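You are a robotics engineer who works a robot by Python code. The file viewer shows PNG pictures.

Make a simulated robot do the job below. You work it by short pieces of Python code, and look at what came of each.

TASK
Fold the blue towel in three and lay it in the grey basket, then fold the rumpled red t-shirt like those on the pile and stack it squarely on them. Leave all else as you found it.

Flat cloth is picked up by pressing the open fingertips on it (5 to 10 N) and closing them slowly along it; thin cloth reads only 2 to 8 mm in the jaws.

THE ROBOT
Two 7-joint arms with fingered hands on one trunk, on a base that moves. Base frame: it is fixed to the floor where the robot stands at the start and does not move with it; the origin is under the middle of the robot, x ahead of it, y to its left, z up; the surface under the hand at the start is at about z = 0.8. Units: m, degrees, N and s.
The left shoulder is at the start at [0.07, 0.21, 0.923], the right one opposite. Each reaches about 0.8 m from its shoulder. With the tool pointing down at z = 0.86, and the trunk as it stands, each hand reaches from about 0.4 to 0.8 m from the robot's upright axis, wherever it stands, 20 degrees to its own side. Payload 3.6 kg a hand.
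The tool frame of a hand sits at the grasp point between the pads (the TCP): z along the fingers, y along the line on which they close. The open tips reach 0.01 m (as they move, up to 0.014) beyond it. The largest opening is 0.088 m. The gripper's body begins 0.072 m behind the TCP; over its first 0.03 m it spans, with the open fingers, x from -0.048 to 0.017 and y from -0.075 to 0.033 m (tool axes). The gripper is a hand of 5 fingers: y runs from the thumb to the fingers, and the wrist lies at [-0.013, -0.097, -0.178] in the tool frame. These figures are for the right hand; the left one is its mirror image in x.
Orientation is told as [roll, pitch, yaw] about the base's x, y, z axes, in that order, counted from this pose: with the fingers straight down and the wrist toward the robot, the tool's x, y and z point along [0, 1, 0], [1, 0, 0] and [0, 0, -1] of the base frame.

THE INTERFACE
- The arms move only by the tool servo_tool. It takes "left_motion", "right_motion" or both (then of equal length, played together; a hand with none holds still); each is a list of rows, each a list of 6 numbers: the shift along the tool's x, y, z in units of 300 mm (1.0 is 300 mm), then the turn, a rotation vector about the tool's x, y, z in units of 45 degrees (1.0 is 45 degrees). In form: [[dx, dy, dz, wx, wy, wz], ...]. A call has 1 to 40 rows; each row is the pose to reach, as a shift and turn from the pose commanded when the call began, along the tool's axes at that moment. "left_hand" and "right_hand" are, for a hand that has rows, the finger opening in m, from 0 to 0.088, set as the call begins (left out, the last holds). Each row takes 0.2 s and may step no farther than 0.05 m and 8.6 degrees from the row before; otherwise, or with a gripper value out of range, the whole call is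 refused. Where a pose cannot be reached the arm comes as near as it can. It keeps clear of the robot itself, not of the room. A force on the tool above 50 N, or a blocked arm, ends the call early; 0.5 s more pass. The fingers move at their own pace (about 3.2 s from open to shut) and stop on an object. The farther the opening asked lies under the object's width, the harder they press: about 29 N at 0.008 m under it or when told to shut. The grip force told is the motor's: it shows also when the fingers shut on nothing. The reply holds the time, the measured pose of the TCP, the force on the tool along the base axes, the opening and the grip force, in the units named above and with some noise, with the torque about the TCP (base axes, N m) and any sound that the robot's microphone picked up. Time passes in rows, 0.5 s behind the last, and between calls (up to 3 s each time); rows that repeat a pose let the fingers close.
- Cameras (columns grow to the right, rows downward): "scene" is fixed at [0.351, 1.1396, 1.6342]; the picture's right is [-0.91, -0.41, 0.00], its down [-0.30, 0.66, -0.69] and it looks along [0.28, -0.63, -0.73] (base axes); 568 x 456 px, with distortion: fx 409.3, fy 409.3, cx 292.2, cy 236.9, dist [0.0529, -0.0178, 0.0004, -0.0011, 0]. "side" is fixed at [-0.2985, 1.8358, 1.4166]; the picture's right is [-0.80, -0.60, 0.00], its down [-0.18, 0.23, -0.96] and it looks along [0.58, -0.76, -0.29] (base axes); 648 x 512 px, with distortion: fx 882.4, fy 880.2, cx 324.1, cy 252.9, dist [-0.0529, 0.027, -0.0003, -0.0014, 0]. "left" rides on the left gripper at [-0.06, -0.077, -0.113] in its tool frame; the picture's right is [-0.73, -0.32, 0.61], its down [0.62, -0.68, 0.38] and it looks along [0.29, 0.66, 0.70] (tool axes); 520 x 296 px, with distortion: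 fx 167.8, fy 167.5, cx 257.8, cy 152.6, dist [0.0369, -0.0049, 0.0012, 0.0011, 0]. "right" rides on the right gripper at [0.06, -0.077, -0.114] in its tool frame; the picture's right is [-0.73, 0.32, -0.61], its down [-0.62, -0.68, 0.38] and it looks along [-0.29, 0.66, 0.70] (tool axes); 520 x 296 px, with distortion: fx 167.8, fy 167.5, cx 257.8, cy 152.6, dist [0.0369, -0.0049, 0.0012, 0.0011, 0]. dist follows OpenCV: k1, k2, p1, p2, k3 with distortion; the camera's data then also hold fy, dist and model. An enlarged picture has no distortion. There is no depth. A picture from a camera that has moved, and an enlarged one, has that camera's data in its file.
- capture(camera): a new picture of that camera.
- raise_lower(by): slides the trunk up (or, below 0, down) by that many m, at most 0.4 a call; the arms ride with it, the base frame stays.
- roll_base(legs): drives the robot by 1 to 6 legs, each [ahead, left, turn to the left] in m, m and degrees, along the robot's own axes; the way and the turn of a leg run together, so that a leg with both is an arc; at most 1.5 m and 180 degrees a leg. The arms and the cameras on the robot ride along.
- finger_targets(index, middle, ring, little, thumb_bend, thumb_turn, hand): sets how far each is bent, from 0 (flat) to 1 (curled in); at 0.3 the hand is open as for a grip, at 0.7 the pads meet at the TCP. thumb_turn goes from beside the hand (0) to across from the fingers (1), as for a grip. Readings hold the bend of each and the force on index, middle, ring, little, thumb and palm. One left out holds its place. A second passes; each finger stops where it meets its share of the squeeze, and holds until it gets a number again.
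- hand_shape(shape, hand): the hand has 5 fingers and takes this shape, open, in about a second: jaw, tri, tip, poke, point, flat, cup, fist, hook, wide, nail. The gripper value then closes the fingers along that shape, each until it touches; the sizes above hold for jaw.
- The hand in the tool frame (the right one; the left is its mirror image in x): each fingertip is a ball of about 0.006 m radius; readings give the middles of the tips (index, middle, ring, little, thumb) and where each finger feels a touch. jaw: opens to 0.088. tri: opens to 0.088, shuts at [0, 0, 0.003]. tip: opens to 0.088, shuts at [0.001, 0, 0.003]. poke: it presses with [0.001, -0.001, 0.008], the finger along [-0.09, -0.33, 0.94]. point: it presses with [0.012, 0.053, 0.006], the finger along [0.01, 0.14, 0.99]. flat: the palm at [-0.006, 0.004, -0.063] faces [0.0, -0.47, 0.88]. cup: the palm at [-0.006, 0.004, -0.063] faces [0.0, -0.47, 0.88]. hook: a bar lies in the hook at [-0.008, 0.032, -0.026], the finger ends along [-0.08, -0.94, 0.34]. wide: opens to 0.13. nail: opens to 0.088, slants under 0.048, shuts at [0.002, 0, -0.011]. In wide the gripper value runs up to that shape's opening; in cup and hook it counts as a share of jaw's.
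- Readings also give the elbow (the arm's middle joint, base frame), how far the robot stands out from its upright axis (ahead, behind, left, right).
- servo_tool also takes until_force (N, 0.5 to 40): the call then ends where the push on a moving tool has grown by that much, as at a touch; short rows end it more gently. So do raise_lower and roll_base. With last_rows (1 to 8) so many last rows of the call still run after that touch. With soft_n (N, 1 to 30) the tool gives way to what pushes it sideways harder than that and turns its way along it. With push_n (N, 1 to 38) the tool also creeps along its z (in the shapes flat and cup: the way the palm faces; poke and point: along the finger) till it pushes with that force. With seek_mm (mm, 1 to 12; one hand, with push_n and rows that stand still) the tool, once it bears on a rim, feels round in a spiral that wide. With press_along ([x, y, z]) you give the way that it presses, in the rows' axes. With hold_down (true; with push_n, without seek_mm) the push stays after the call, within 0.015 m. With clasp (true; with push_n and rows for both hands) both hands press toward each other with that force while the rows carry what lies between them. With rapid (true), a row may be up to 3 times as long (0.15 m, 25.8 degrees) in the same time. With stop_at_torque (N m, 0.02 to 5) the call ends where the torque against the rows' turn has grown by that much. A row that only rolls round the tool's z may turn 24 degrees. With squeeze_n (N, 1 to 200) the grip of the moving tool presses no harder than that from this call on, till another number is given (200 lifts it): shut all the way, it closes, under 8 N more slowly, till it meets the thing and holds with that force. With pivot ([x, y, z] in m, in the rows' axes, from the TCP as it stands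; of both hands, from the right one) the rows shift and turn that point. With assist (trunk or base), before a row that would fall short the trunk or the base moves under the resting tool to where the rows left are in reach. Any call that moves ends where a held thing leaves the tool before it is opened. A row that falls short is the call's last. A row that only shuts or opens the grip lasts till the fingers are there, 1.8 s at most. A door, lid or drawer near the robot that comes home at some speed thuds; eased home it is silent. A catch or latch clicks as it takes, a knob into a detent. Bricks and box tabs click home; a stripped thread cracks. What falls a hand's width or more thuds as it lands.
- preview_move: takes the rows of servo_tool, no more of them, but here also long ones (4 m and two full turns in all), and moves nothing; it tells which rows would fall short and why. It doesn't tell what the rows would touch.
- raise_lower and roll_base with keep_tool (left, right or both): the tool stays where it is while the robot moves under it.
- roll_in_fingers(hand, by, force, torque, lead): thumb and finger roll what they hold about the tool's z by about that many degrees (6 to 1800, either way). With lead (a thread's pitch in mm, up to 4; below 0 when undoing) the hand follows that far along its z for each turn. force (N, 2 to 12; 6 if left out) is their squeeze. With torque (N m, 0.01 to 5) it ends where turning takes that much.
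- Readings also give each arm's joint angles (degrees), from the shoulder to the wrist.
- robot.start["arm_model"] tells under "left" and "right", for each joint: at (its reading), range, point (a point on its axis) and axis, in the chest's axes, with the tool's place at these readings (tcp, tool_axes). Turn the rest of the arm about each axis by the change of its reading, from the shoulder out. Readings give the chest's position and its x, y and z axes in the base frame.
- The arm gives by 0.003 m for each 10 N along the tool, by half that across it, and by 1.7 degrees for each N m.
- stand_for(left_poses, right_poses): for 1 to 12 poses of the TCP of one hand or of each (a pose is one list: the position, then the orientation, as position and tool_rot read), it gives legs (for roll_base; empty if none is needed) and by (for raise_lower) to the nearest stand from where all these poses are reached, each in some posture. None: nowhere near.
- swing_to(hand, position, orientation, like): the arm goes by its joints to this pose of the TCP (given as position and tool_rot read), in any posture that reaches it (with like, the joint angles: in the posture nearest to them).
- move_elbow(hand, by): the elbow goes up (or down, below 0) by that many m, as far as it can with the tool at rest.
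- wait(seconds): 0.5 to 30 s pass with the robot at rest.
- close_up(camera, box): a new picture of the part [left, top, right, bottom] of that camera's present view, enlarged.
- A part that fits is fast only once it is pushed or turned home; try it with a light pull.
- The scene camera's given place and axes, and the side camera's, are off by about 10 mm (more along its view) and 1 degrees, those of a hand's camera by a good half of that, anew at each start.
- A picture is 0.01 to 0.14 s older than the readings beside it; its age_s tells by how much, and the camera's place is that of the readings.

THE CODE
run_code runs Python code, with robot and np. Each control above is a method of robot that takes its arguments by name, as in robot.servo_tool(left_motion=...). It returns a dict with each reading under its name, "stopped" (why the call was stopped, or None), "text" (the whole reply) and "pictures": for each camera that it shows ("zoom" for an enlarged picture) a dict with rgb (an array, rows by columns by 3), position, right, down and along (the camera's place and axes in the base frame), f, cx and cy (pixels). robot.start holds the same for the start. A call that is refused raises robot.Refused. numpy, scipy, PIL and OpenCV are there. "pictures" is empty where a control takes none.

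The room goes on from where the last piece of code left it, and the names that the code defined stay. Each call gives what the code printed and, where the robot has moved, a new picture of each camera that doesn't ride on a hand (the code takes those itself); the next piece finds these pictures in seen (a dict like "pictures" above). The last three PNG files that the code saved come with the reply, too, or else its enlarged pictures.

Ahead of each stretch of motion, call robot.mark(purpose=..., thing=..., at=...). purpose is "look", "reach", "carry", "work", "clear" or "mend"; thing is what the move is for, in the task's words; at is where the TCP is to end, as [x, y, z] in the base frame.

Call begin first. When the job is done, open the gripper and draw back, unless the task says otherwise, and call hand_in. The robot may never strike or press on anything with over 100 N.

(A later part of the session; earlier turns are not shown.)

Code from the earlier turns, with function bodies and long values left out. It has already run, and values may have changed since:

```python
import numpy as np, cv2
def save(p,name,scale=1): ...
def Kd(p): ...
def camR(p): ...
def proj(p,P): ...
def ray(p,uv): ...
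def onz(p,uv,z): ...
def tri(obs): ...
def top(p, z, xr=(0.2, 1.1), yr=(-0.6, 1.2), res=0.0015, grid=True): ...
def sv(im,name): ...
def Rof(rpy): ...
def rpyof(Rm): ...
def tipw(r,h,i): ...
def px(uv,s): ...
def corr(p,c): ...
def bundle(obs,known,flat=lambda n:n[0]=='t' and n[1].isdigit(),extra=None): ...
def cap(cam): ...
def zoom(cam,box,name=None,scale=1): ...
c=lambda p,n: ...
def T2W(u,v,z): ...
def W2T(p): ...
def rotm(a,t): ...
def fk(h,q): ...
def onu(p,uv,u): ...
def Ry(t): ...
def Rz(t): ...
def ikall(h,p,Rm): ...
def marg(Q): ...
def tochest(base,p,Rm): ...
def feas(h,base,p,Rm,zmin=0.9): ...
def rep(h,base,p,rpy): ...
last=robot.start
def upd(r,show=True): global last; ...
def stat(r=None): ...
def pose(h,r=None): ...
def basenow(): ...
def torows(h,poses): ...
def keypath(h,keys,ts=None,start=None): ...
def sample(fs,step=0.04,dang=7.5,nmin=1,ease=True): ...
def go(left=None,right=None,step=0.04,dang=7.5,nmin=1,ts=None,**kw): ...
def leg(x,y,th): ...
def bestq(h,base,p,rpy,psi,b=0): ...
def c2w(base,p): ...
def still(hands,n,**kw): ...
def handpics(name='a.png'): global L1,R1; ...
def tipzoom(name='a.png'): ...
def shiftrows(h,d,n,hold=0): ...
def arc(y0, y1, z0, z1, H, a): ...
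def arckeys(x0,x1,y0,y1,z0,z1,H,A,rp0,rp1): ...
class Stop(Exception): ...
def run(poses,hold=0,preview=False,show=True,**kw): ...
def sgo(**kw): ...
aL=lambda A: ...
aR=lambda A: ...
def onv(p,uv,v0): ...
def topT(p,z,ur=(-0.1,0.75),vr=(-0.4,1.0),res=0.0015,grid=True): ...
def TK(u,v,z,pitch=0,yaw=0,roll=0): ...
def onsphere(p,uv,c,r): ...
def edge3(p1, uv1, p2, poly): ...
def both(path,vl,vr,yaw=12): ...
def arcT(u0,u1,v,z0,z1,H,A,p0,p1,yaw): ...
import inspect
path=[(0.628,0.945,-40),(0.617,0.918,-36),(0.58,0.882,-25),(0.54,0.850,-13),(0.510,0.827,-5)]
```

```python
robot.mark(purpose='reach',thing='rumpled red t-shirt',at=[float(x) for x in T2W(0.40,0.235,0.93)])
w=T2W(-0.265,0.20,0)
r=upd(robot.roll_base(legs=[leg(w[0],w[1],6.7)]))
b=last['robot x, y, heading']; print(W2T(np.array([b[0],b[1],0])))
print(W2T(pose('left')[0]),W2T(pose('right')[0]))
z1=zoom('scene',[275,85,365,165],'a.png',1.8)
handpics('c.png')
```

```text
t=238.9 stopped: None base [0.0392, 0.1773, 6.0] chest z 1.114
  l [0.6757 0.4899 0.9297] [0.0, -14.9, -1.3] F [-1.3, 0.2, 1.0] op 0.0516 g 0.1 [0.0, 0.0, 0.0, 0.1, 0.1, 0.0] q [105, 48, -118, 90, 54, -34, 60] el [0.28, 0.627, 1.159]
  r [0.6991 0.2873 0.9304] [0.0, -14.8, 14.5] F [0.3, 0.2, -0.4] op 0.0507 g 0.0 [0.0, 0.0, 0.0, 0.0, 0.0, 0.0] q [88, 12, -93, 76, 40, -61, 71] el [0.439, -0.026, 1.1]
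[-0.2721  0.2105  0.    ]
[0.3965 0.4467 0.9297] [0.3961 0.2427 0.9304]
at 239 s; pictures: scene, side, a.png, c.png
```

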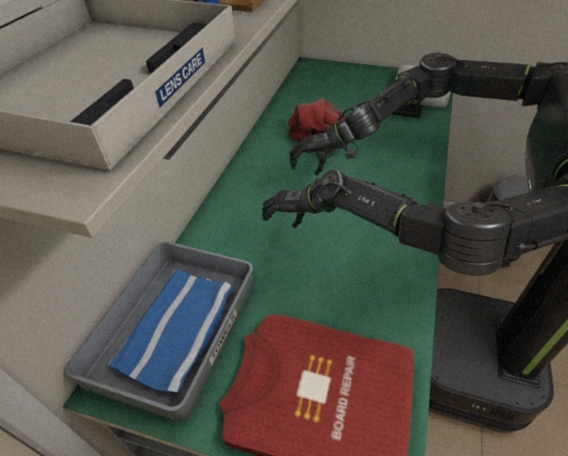

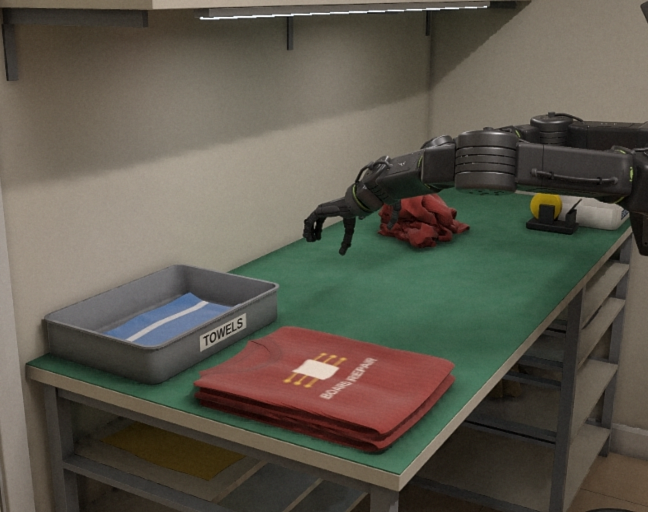

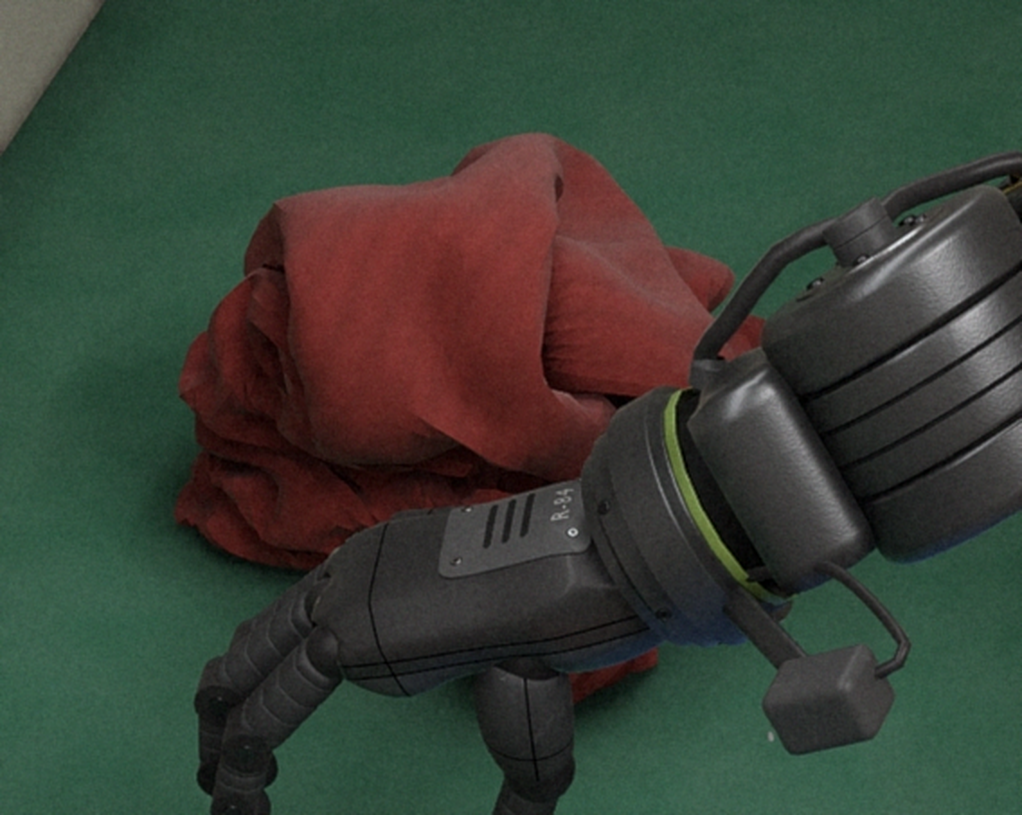

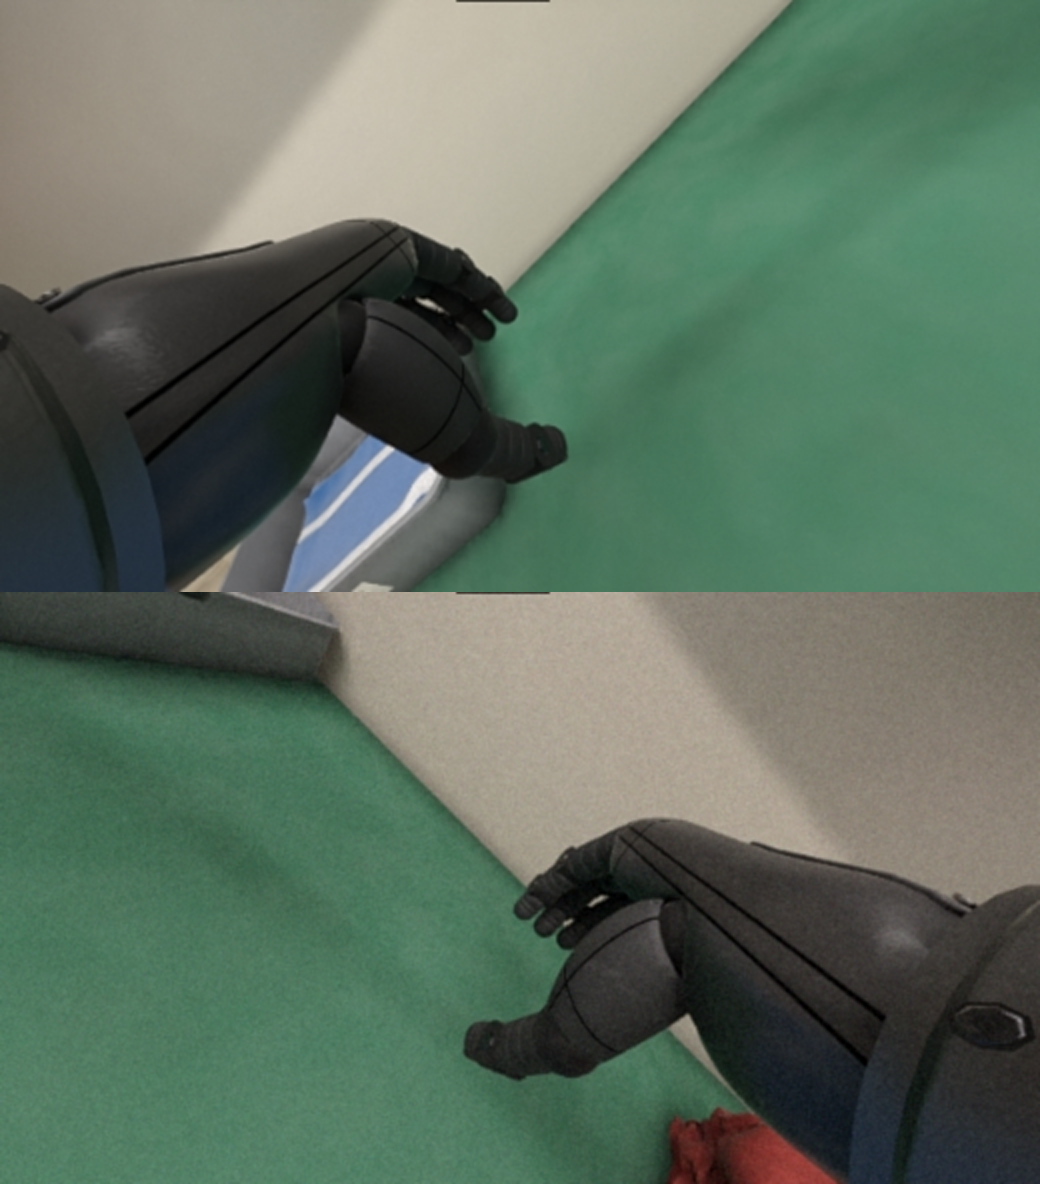

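```python
robot.mark(purpose='reach',thing='rumpled red t-shirt',at=[float(x) for x in T2W(0.36,-0.19,0.97)])
r=sgo(right=[TK(0.37,0.05,0.975,-8,4),TK(0.35,-0.19,0.975,-3,0)])
R1=cap('right'); sv(cv2.resize(R1['rgb'],None,fx=2,fy=2,interpolation=cv2.INTER_CUBIC),'a.png')
zh=zoom('right',[90,70,290,250],'b.png',2.2)
z1=zoom('scene',[275,85,365,165],'c.png',1.8)
```

```text
13 rows: every row is in reach
t=242.8 stopped: None base [0.0392, 0.1773, 6.0] chest z 1.1147
  l [0.6757 0.4883 0.9301] [0.1, -14.9, -1.3] F [-1.3, -0.3, 1.2] op 0.0516 g 0.1 [0.0, 0.1, 0.0, 0.0, 0.0, 0.1] q [105, 48, -118, 90, 54, -34, 60] el [0.28, 0.627, 1.159]
  r [ 0.7037 -0.148   0.9743] [0.2, -3.2, 6.8] F [-0.2, 0.3, -0.6] op 0.0507 g 0.1 [0.0, 0.1, 0.0, 0.0, 0.0, 0.0] q [92, 64, -88, 82, 77, -57, 22] el [0.32, -0.27, 1.123]
  >> right joints allow a turn about the tool's z of: [90.0, -60.0]
at 243 s; pictures: scene, side, a.png, b.png, c.png
```

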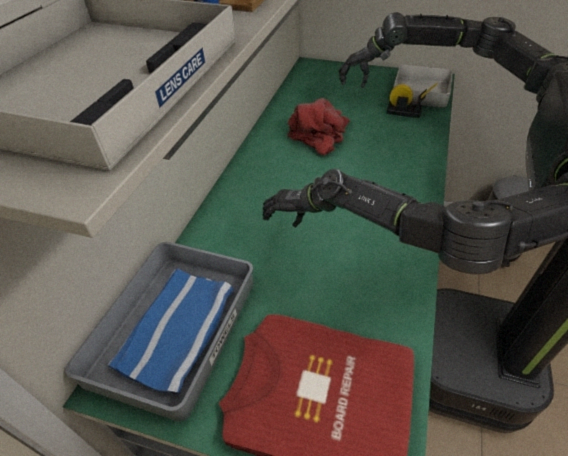

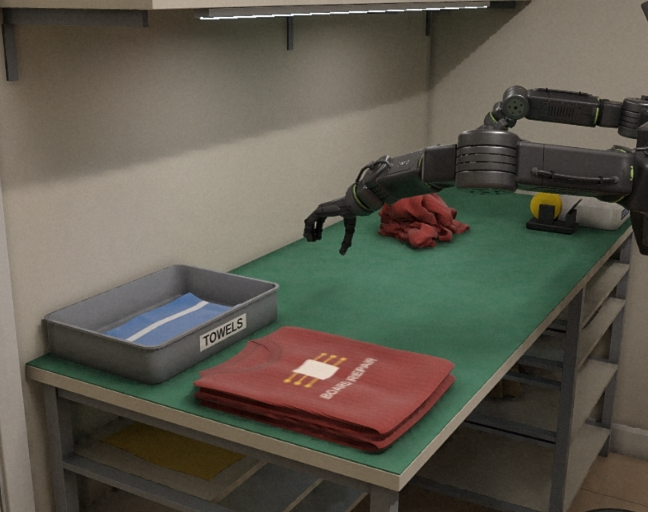

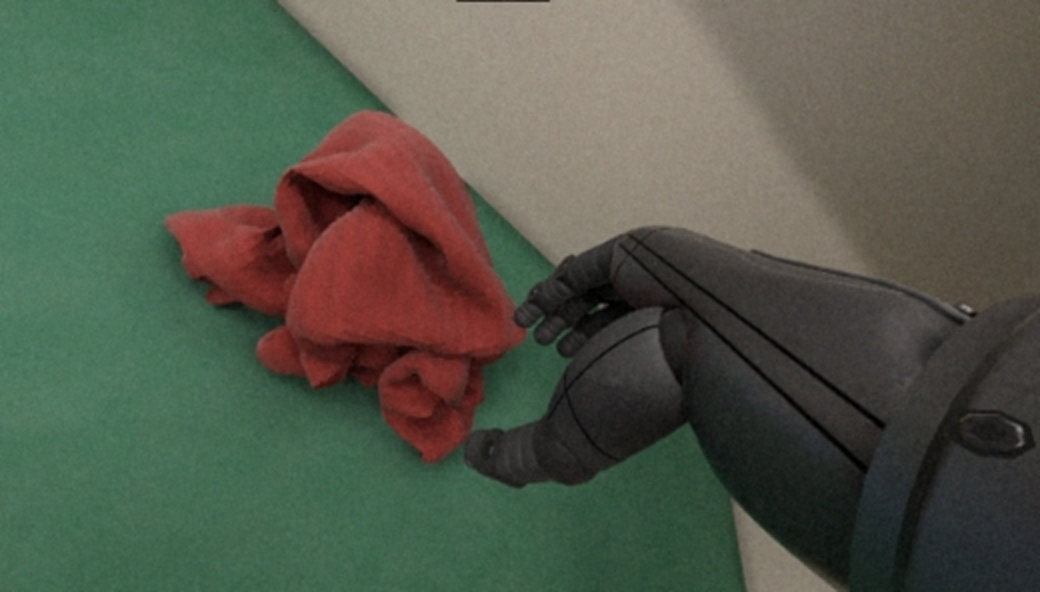

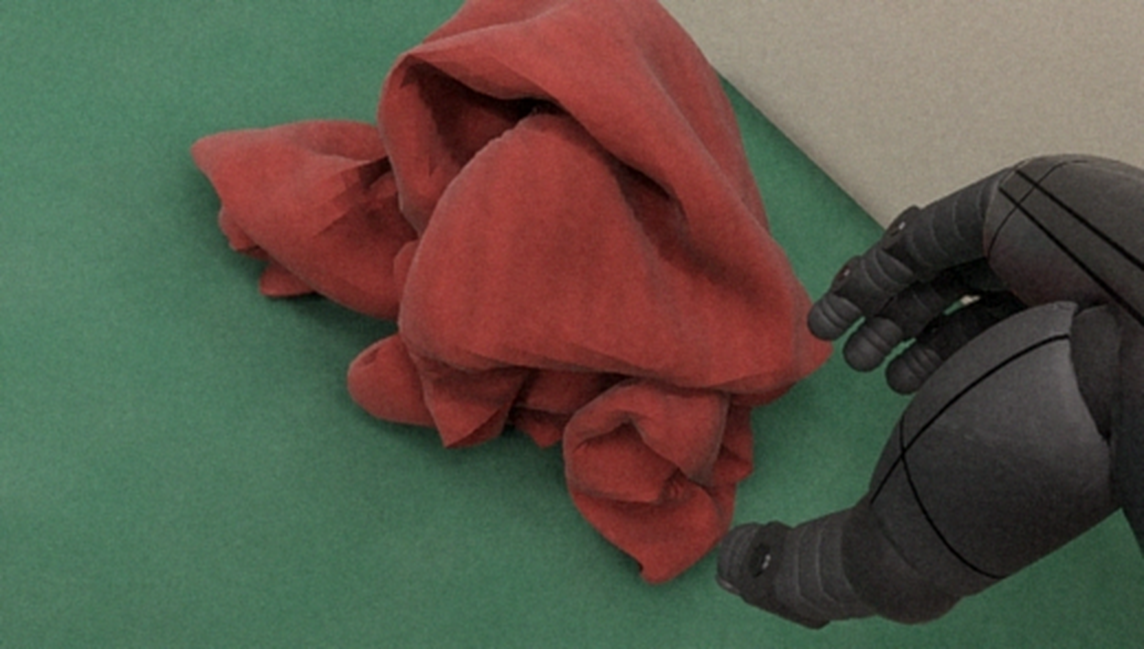

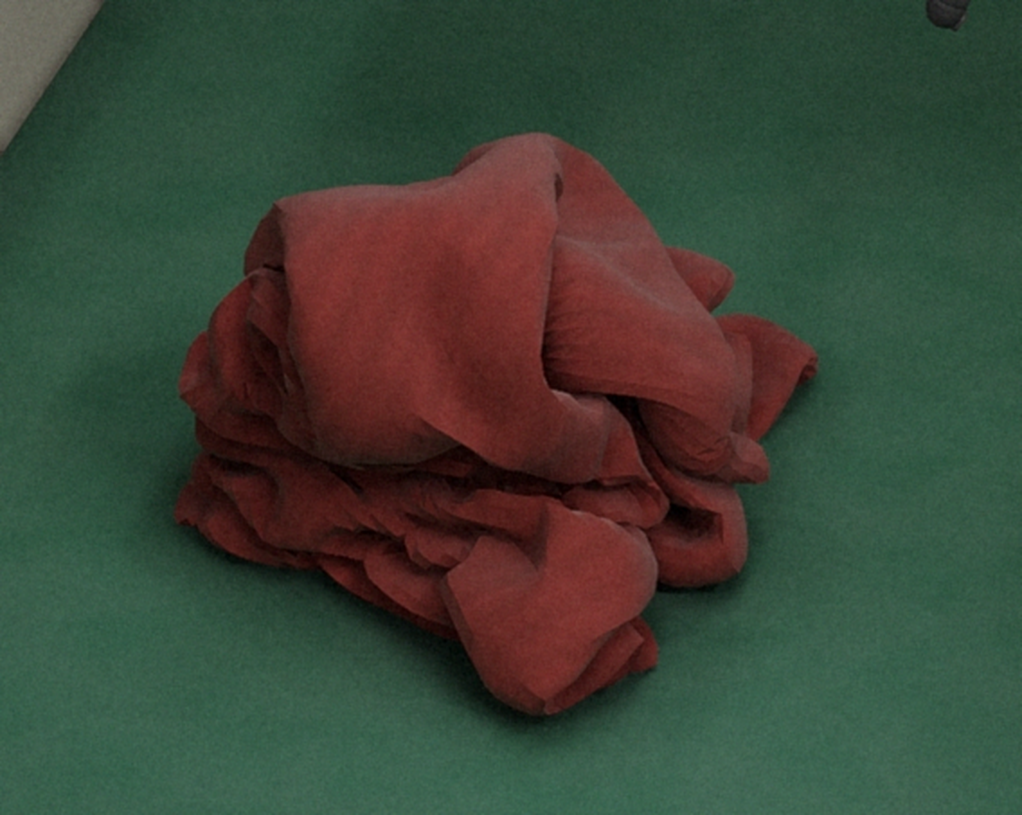

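```python
zA=zoom('right',[120,50,270,180]); zB=zoom('right',[120,140,250,240]); zC=zoom('side',[370,180,480,255])
def enh(im,s=2):
    g=im[...,0].astype(np.float32); g=cv2.GaussianBlur(g,(0,0),0.8)
    g=np.clip((g-30)/(np.percentile(g,99)-30),0,1)**0.8*255
    return cv2.resize(np.dstack([g]*3).astype(np.uint8),None,fx=s,fy=s,interpolation=cv2.INTER_CUBIC)
print(zA['rgb'].shape,zB['rgb'].shape,zC['rgb'].shape)
sv(enh(zA['rgb'],2.2),'a.png'); sv(enh(zB['rgb'],2.2),'b.png'); save(zC,'c.png',1.8)
```

```text
(295, 520, 3) (295, 520, 3) (513, 648, 3)
at 243 s; pictures: a.png, b.png, c.png
```

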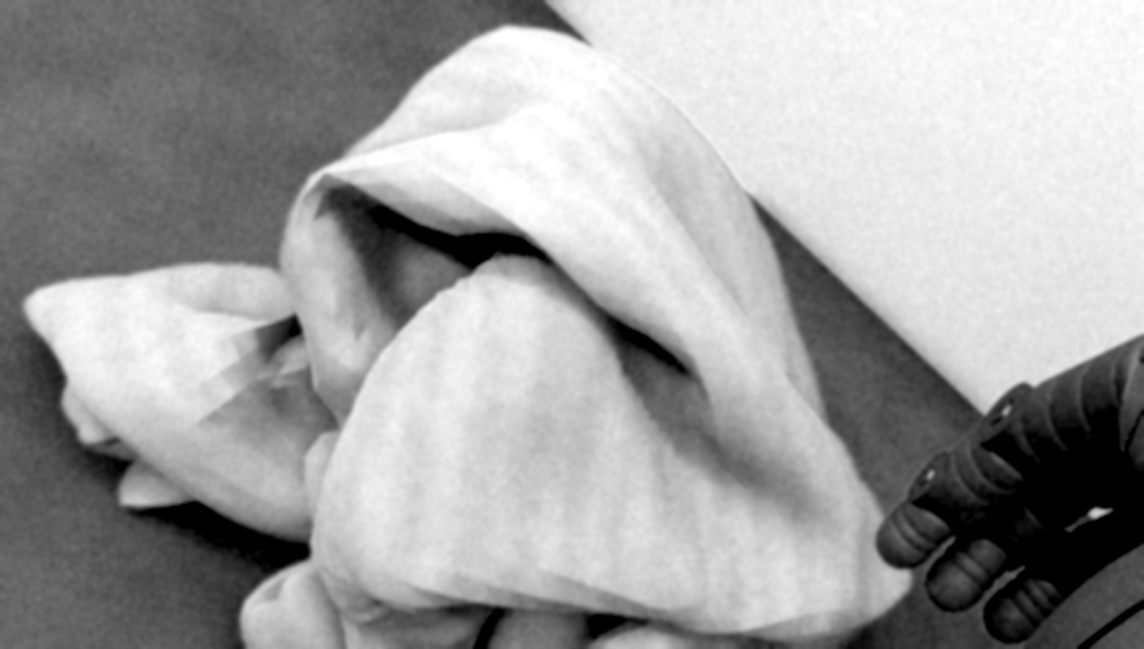

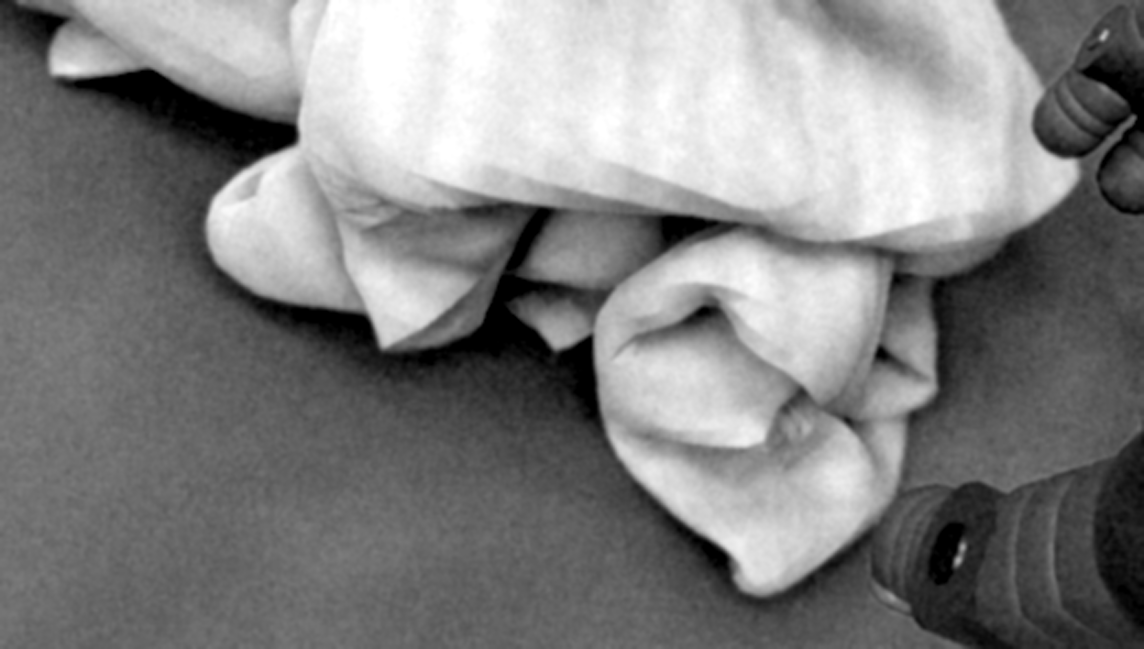

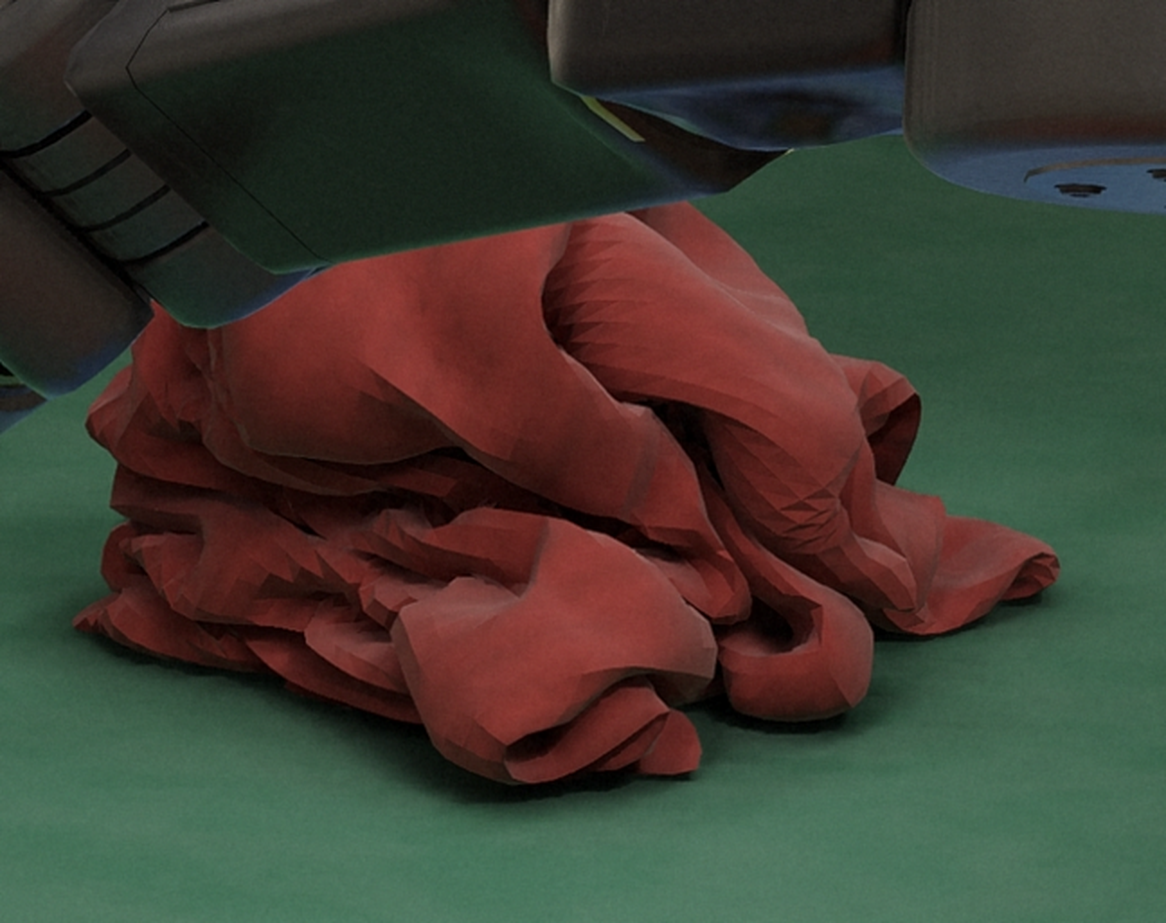

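```python
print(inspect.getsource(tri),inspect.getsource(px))
for a,b in [((405,55),(548,385)),((682,222),(558,185)),((650,582),(815,358)),((195,148),(545,708)),((445,445),(768,478)),((828,348),(733,275)),((535,108),(545,320))]:
    o=tri([(zh,px(a,2.2)),(z1,px(b,1.8))]); p=o[0] if isinstance(o,tuple) else o
    print(a,b,W2T(p),o[1] if isinstance(o,tuple) else '')
```

```text
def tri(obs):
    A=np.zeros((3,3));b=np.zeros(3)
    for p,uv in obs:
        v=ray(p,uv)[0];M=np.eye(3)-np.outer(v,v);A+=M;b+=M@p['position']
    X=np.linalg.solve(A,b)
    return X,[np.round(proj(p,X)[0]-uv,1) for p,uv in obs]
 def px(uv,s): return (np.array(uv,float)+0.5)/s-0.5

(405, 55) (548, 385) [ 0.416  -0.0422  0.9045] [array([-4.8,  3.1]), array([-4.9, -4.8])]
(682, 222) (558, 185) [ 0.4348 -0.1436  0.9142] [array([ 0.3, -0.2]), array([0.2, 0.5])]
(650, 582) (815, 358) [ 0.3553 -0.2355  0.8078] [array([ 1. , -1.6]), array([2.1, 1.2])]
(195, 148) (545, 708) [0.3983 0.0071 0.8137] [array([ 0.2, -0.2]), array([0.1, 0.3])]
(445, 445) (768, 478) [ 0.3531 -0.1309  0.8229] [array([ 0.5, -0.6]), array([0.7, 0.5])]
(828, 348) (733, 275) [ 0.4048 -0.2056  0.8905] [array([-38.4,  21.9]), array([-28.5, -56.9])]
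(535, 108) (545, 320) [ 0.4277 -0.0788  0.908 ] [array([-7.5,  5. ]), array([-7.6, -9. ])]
at 243 s; pictures: none, as the robot has not moved
```

```python
robot.mark(purpose='reach',thing='rumpled red t-shirt',at=[float(x) for x in T2W(0.445,-0.105,0.892)])
r=sgo(right=[TK(0.425,-0.125,0.965,-10,0),TK(0.445,-0.105,0.93,-10,0),TK(0.447,-0.105,0.893,-10,0)],step=0.025,right_hand=0.075)
zh=zoom('right',[150,80,350,260],'a.png',2)
r=run({'right':shiftrows('right',[0,0,-0.002],2,9)},right_hand=0.0)
zh=zoom('right',[150,80,350,260],'b.png',2)
```

```text
9 rows: every row is in reach
t=245.1 stopped: None base [0.0392, 0.1773, 6.0] chest z 1.114
  l [0.6756 0.4888 0.9302] [0.0, -14.9, -1.3] F [-1.2, -0.1, 0.8] op 0.0516 g 0.1 [0.1, 0.0, 0.0, 0.0, 0.0, 0.1] q [105, 48, -118, 90, 54, -34, 60] el [0.28, 0.627, 1.159]
  r [ 0.7902 -0.0518  0.893 ] [-0.1, -9.7, 6.6] F [-0.1, -0.3, 0.1] op 0.0744 g 0.1 [0.1, 0.1, 0.0, 0.0, 0.1, 0.1] q [84, 43, -90, 64, 64, -41, 33] el [0.393, -0.187, 1.087]
  >> right joints allow a turn about the tool's z of: [80.0, -50.0]
t=248.0 stopped: None base [0.0392, 0.1773, 6.0] chest z 1.114
  l [0.6757 0.4887 0.9301] [0.1, -14.9, -1.3] F [-0.8, -0.1, 0.9] op 0.0516 g 0.1 [0.0, 0.1, 0.0, 0.0, 0.1, 0.0] q [105, 48, -118, 90, 54, -34, 60] el [0.28, 0.627, 1.159]
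  r [ 0.7907 -0.0518  0.8906] [-0.1, -9.7, 6.6] F [-0.2, 0.1, 0.8] op 0.0015 g 0.1 [0.0, 0.0, 0.0, 0.0, 0.0, 0.0] q [83, 43, -90, 64, 64, -41, 33] el [0.394, -0.186, 1.085]
  >> left_mean force: [-1.0, -0.09, 0.96] | right_mean force: [-0.12, 0.19, 0.26] | right joints allow a turn about the tool's z of: [80.0, -50.0]
at 248 s; pictures: scene, side, a.png, b.png
```

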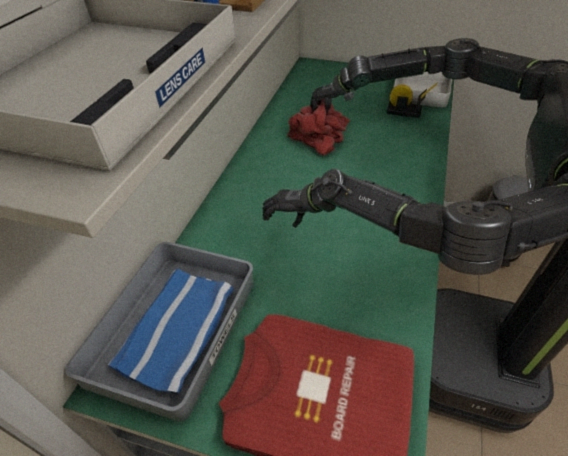

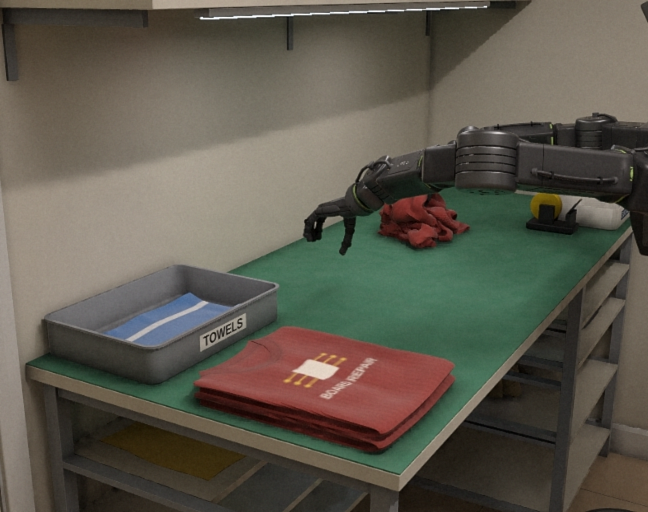

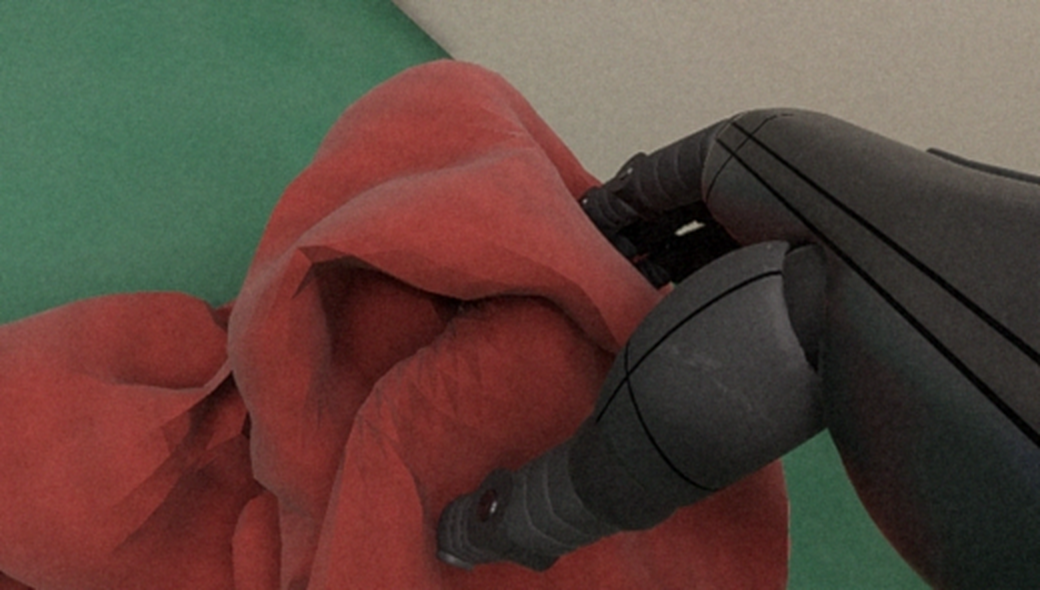

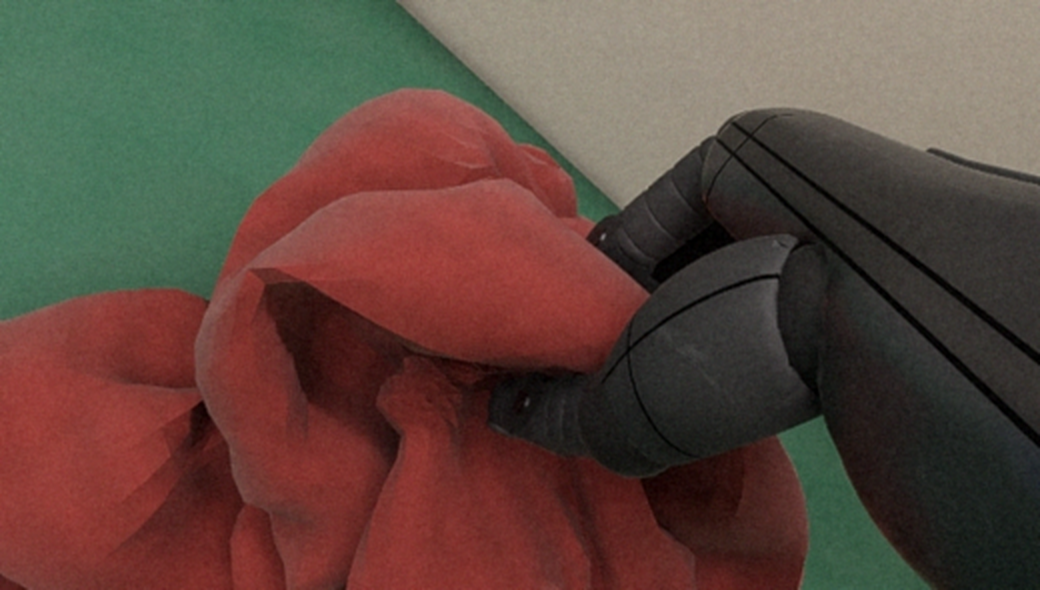

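```python
keys=[TK(0.43,-0.10,0.97,-14,2),TK(0.31,-0.03,1.17,-30,10),TK(0.22,0.04,1.40,-50,18)]
go(right=keys,preview=True)
robot.mark(purpose='work',thing='rumpled red t-shirt',at=[float(x) for x in keys[-1][0]])
r=sgo(right=keys,step=0.035)
z2=zoom('side',[300,0,600,330],'a.png',1.6)
z1=zoom('scene',[280,0,480,200],'b.png',1.6)
```

```text
16 rows: every row is in reach
18 rows: every row is in reach
t=253.9 stopped: None base [0.0392, 0.1773, 6.0] chest z 1.1133
  l [0.6757 0.4887 0.93  ] [0.1, -14.9, -1.3] F [-0.9, -0.1, 1.0] op 0.0516 g 0.1 [0.0, 0.0, 0.1, 0.0, 0.0, 0.1] q [105, 48, -119, 90, 55, -34, 60] el [0.28, 0.627, 1.158]
  r [0.5461 0.065  1.3987] [-0.1, -50.1, 24.9] F [0.5, -0.4, -0.8] op 0.0 g 29.0 [0.0, 0.0, 0.0, 0.0, 0.0, 0.0] q [126, 54, -66, 107, 70, -66, 45] el [0.313, -0.239, 1.242]
  >> right joints allow a turn about the tool's z of: [70.0, -90.0]
at 255 s; pictures: scene, side, a.png, b.png
```

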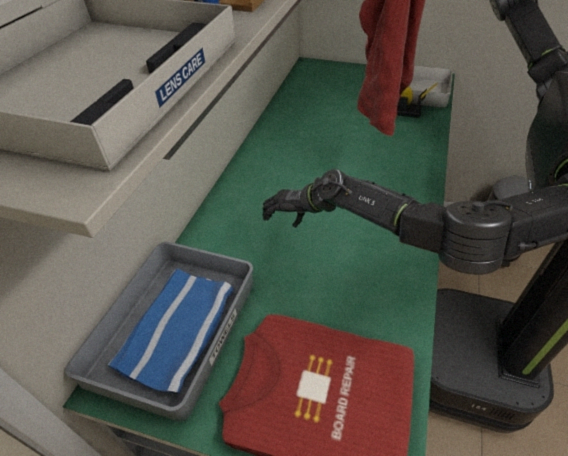

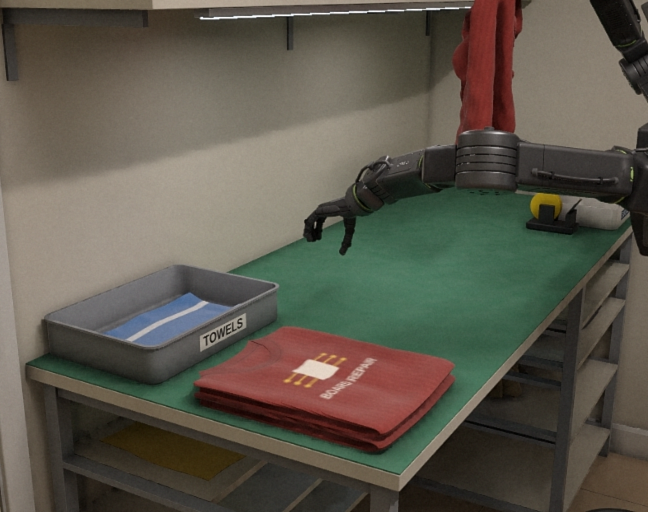

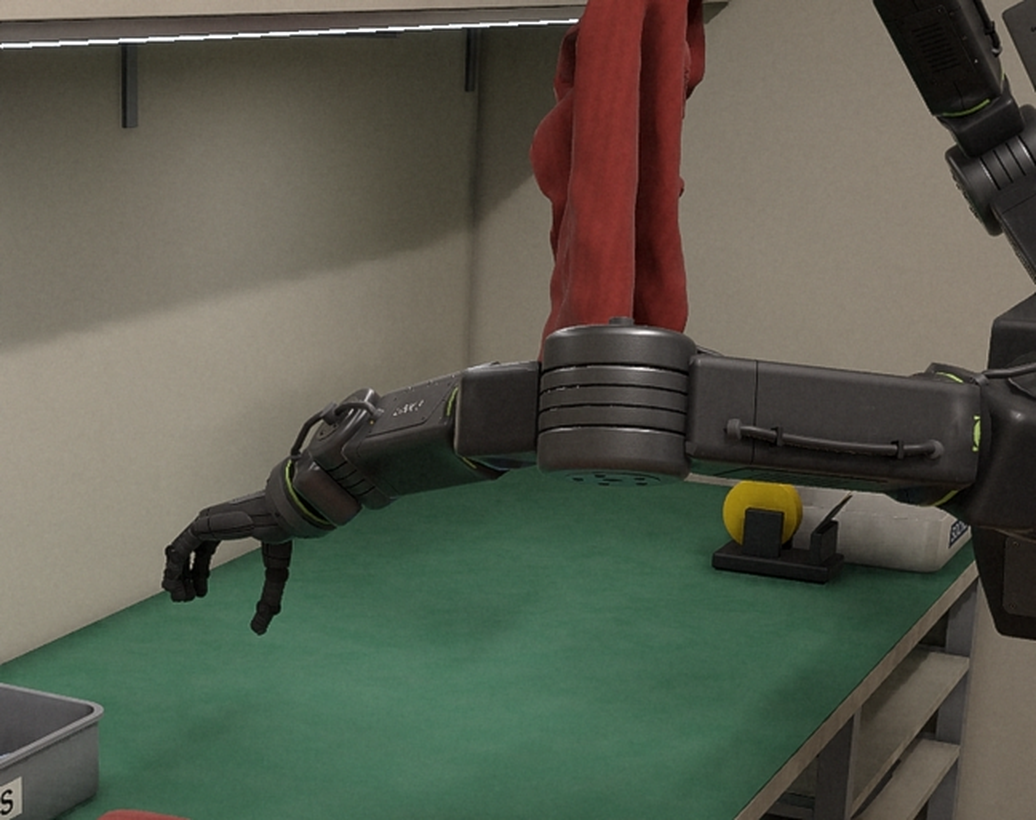

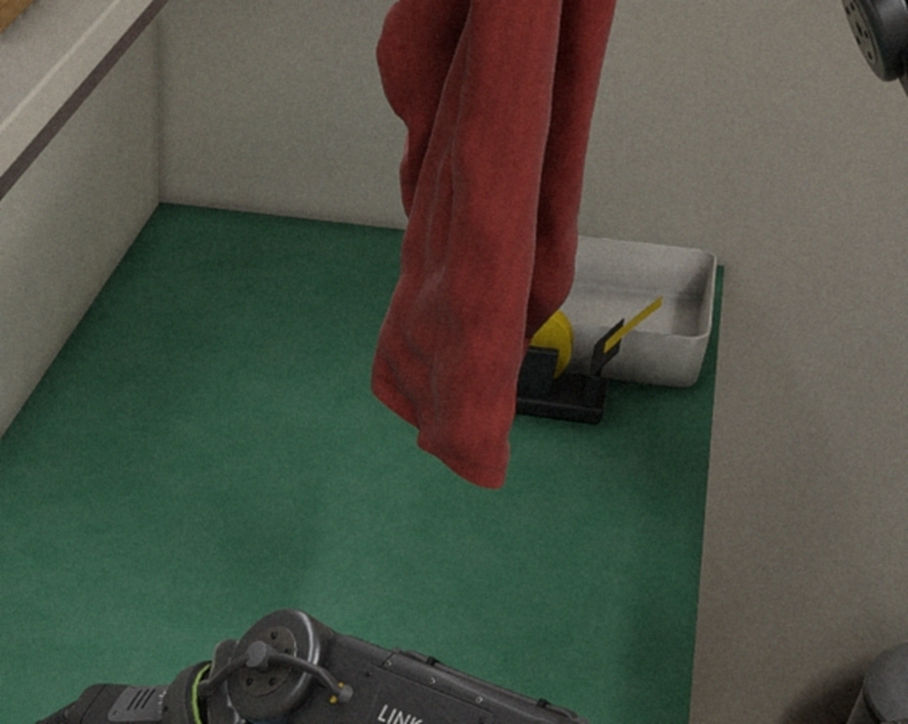

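```python
handpics('a.png')
sc=cap('scene')
for uv in [(497,487),(375,390),(420,445),(560,310)]:
    for v in (0.0,0.04,0.10):
        print(uv,v,onv(z1,px(uv,1.6),v))
```

```text
(497, 487) 0.0 [[0.1901 0.     0.9192]]
(497, 487) 0.04 [[0.1888 0.04   0.9444]]
(497, 487) 0.1 [[0.1869 0.1    0.9822]]
(375, 390) 0.0 [[ 0.3007 -0.      0.9922]]
(375, 390) 0.04 [[0.2955 0.04   1.0148]]
(375, 390) 0.1 [[0.2878 0.1    1.0488]]
(420, 445) 0.0 [[ 0.2584 -0.      0.9481]]
(420, 445) 0.04 [[0.2547 0.04   0.9723]]
(420, 445) 0.1 [[0.2492 0.1    1.0085]]
(560, 310) 0.0 [[ 0.1677 -0.      1.0784]]
(560, 310) 0.04 [[0.1672 0.04   1.098 ]]
(560, 310) 0.1 [[0.1665 0.1    1.1273]]
at 255 s; pictures: a.png
```

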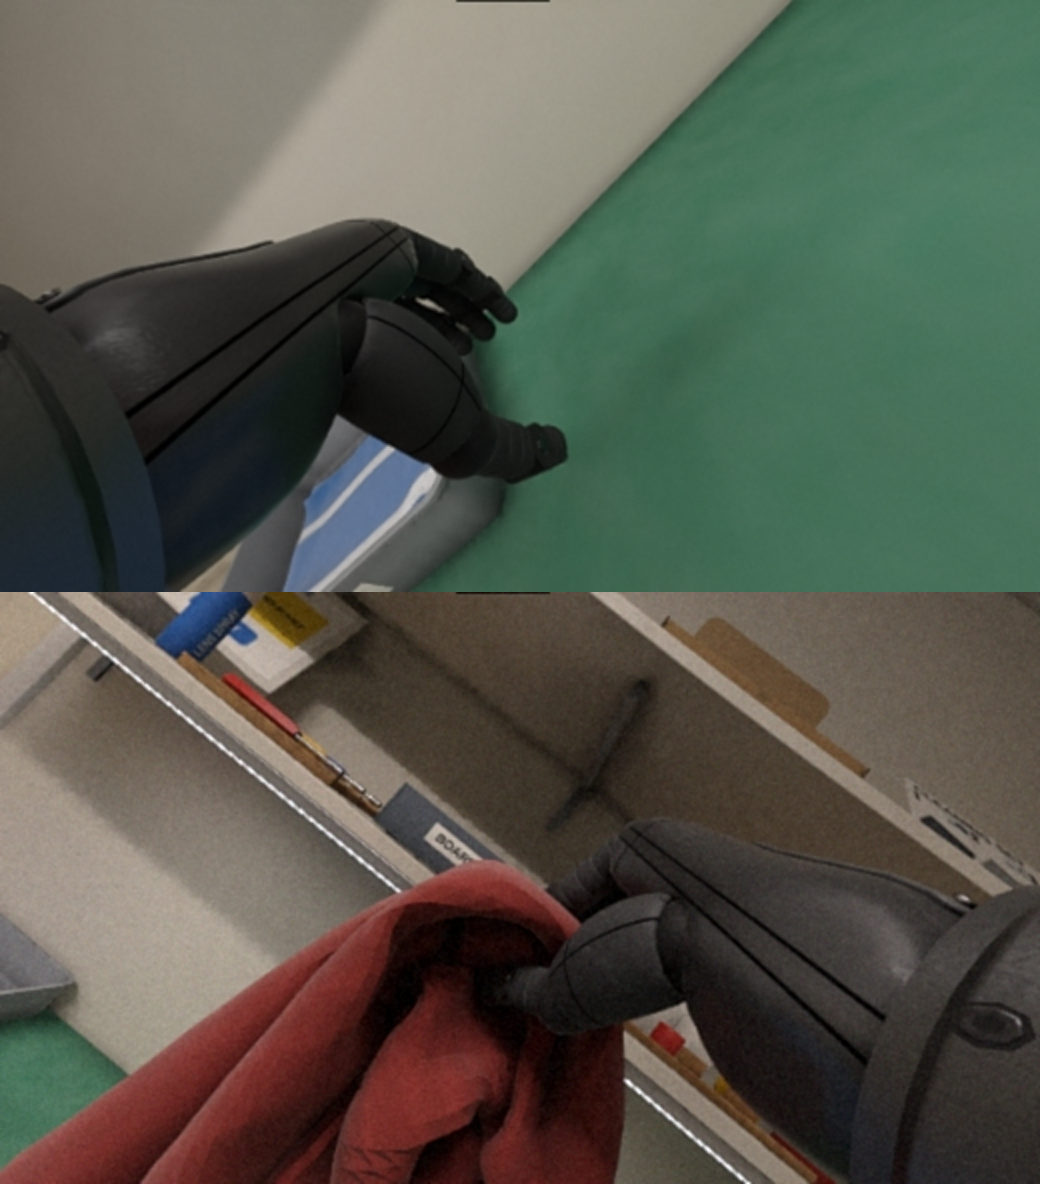

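```python
keys=[TK(0.30,0.42,0.96,-30,-35),TK(0.20,0.33,0.99,-45,-65)]
go(left=keys,preview=True)
robot.mark(purpose='reach',thing='rumpled red t-shirt',at=[float(x) for x in keys[-1][0]])
r=sgo(left=keys)
L1=cap('left'); sv(cv2.resize(L1['rgb'],None,fx=2.2,fy=2.2,interpolation=cv2.INTER_CUBIC),'a.png')
z2=zoom('side',[400,0,580,230],'b.png',1.8)
z1=zoom('scene',[330,0,450,150],'c.png',1.8)
```

```text
10 rows: every row is in reach
10 rows: every row is in reach
t=258.4 stopped: None base [0.0392, 0.1773, 6.0] chest z 1.1148
  l [0.4941 0.3517 0.9903] [-0.3, -45.0, -58.1] F [0.2, 0.2, 1.0] op 0.0513 g 0.0 [0.1, 0.0, 0.1, 0.1, 0.1, 0.0] q [114, 70, -131, 120, 32, 20, 52] el [0.177, 0.684, 1.148]
  r [0.546  0.0649 1.3989] [-0.1, -50.1, 24.9] F [0.6, 0.3, -0.7] op 0.0 g 28.6 [0.1, 0.1, 0.0, 0.1, 0.0, 0.0] q [126, 54, -66, 107, 70, -66, 45] el [0.313, -0.24, 1.242]
  >> left joints allow a turn about the tool's z of: [360.0, -10.0]
at 258 s; pictures: scene, side, a.png, b.png, c.png
```

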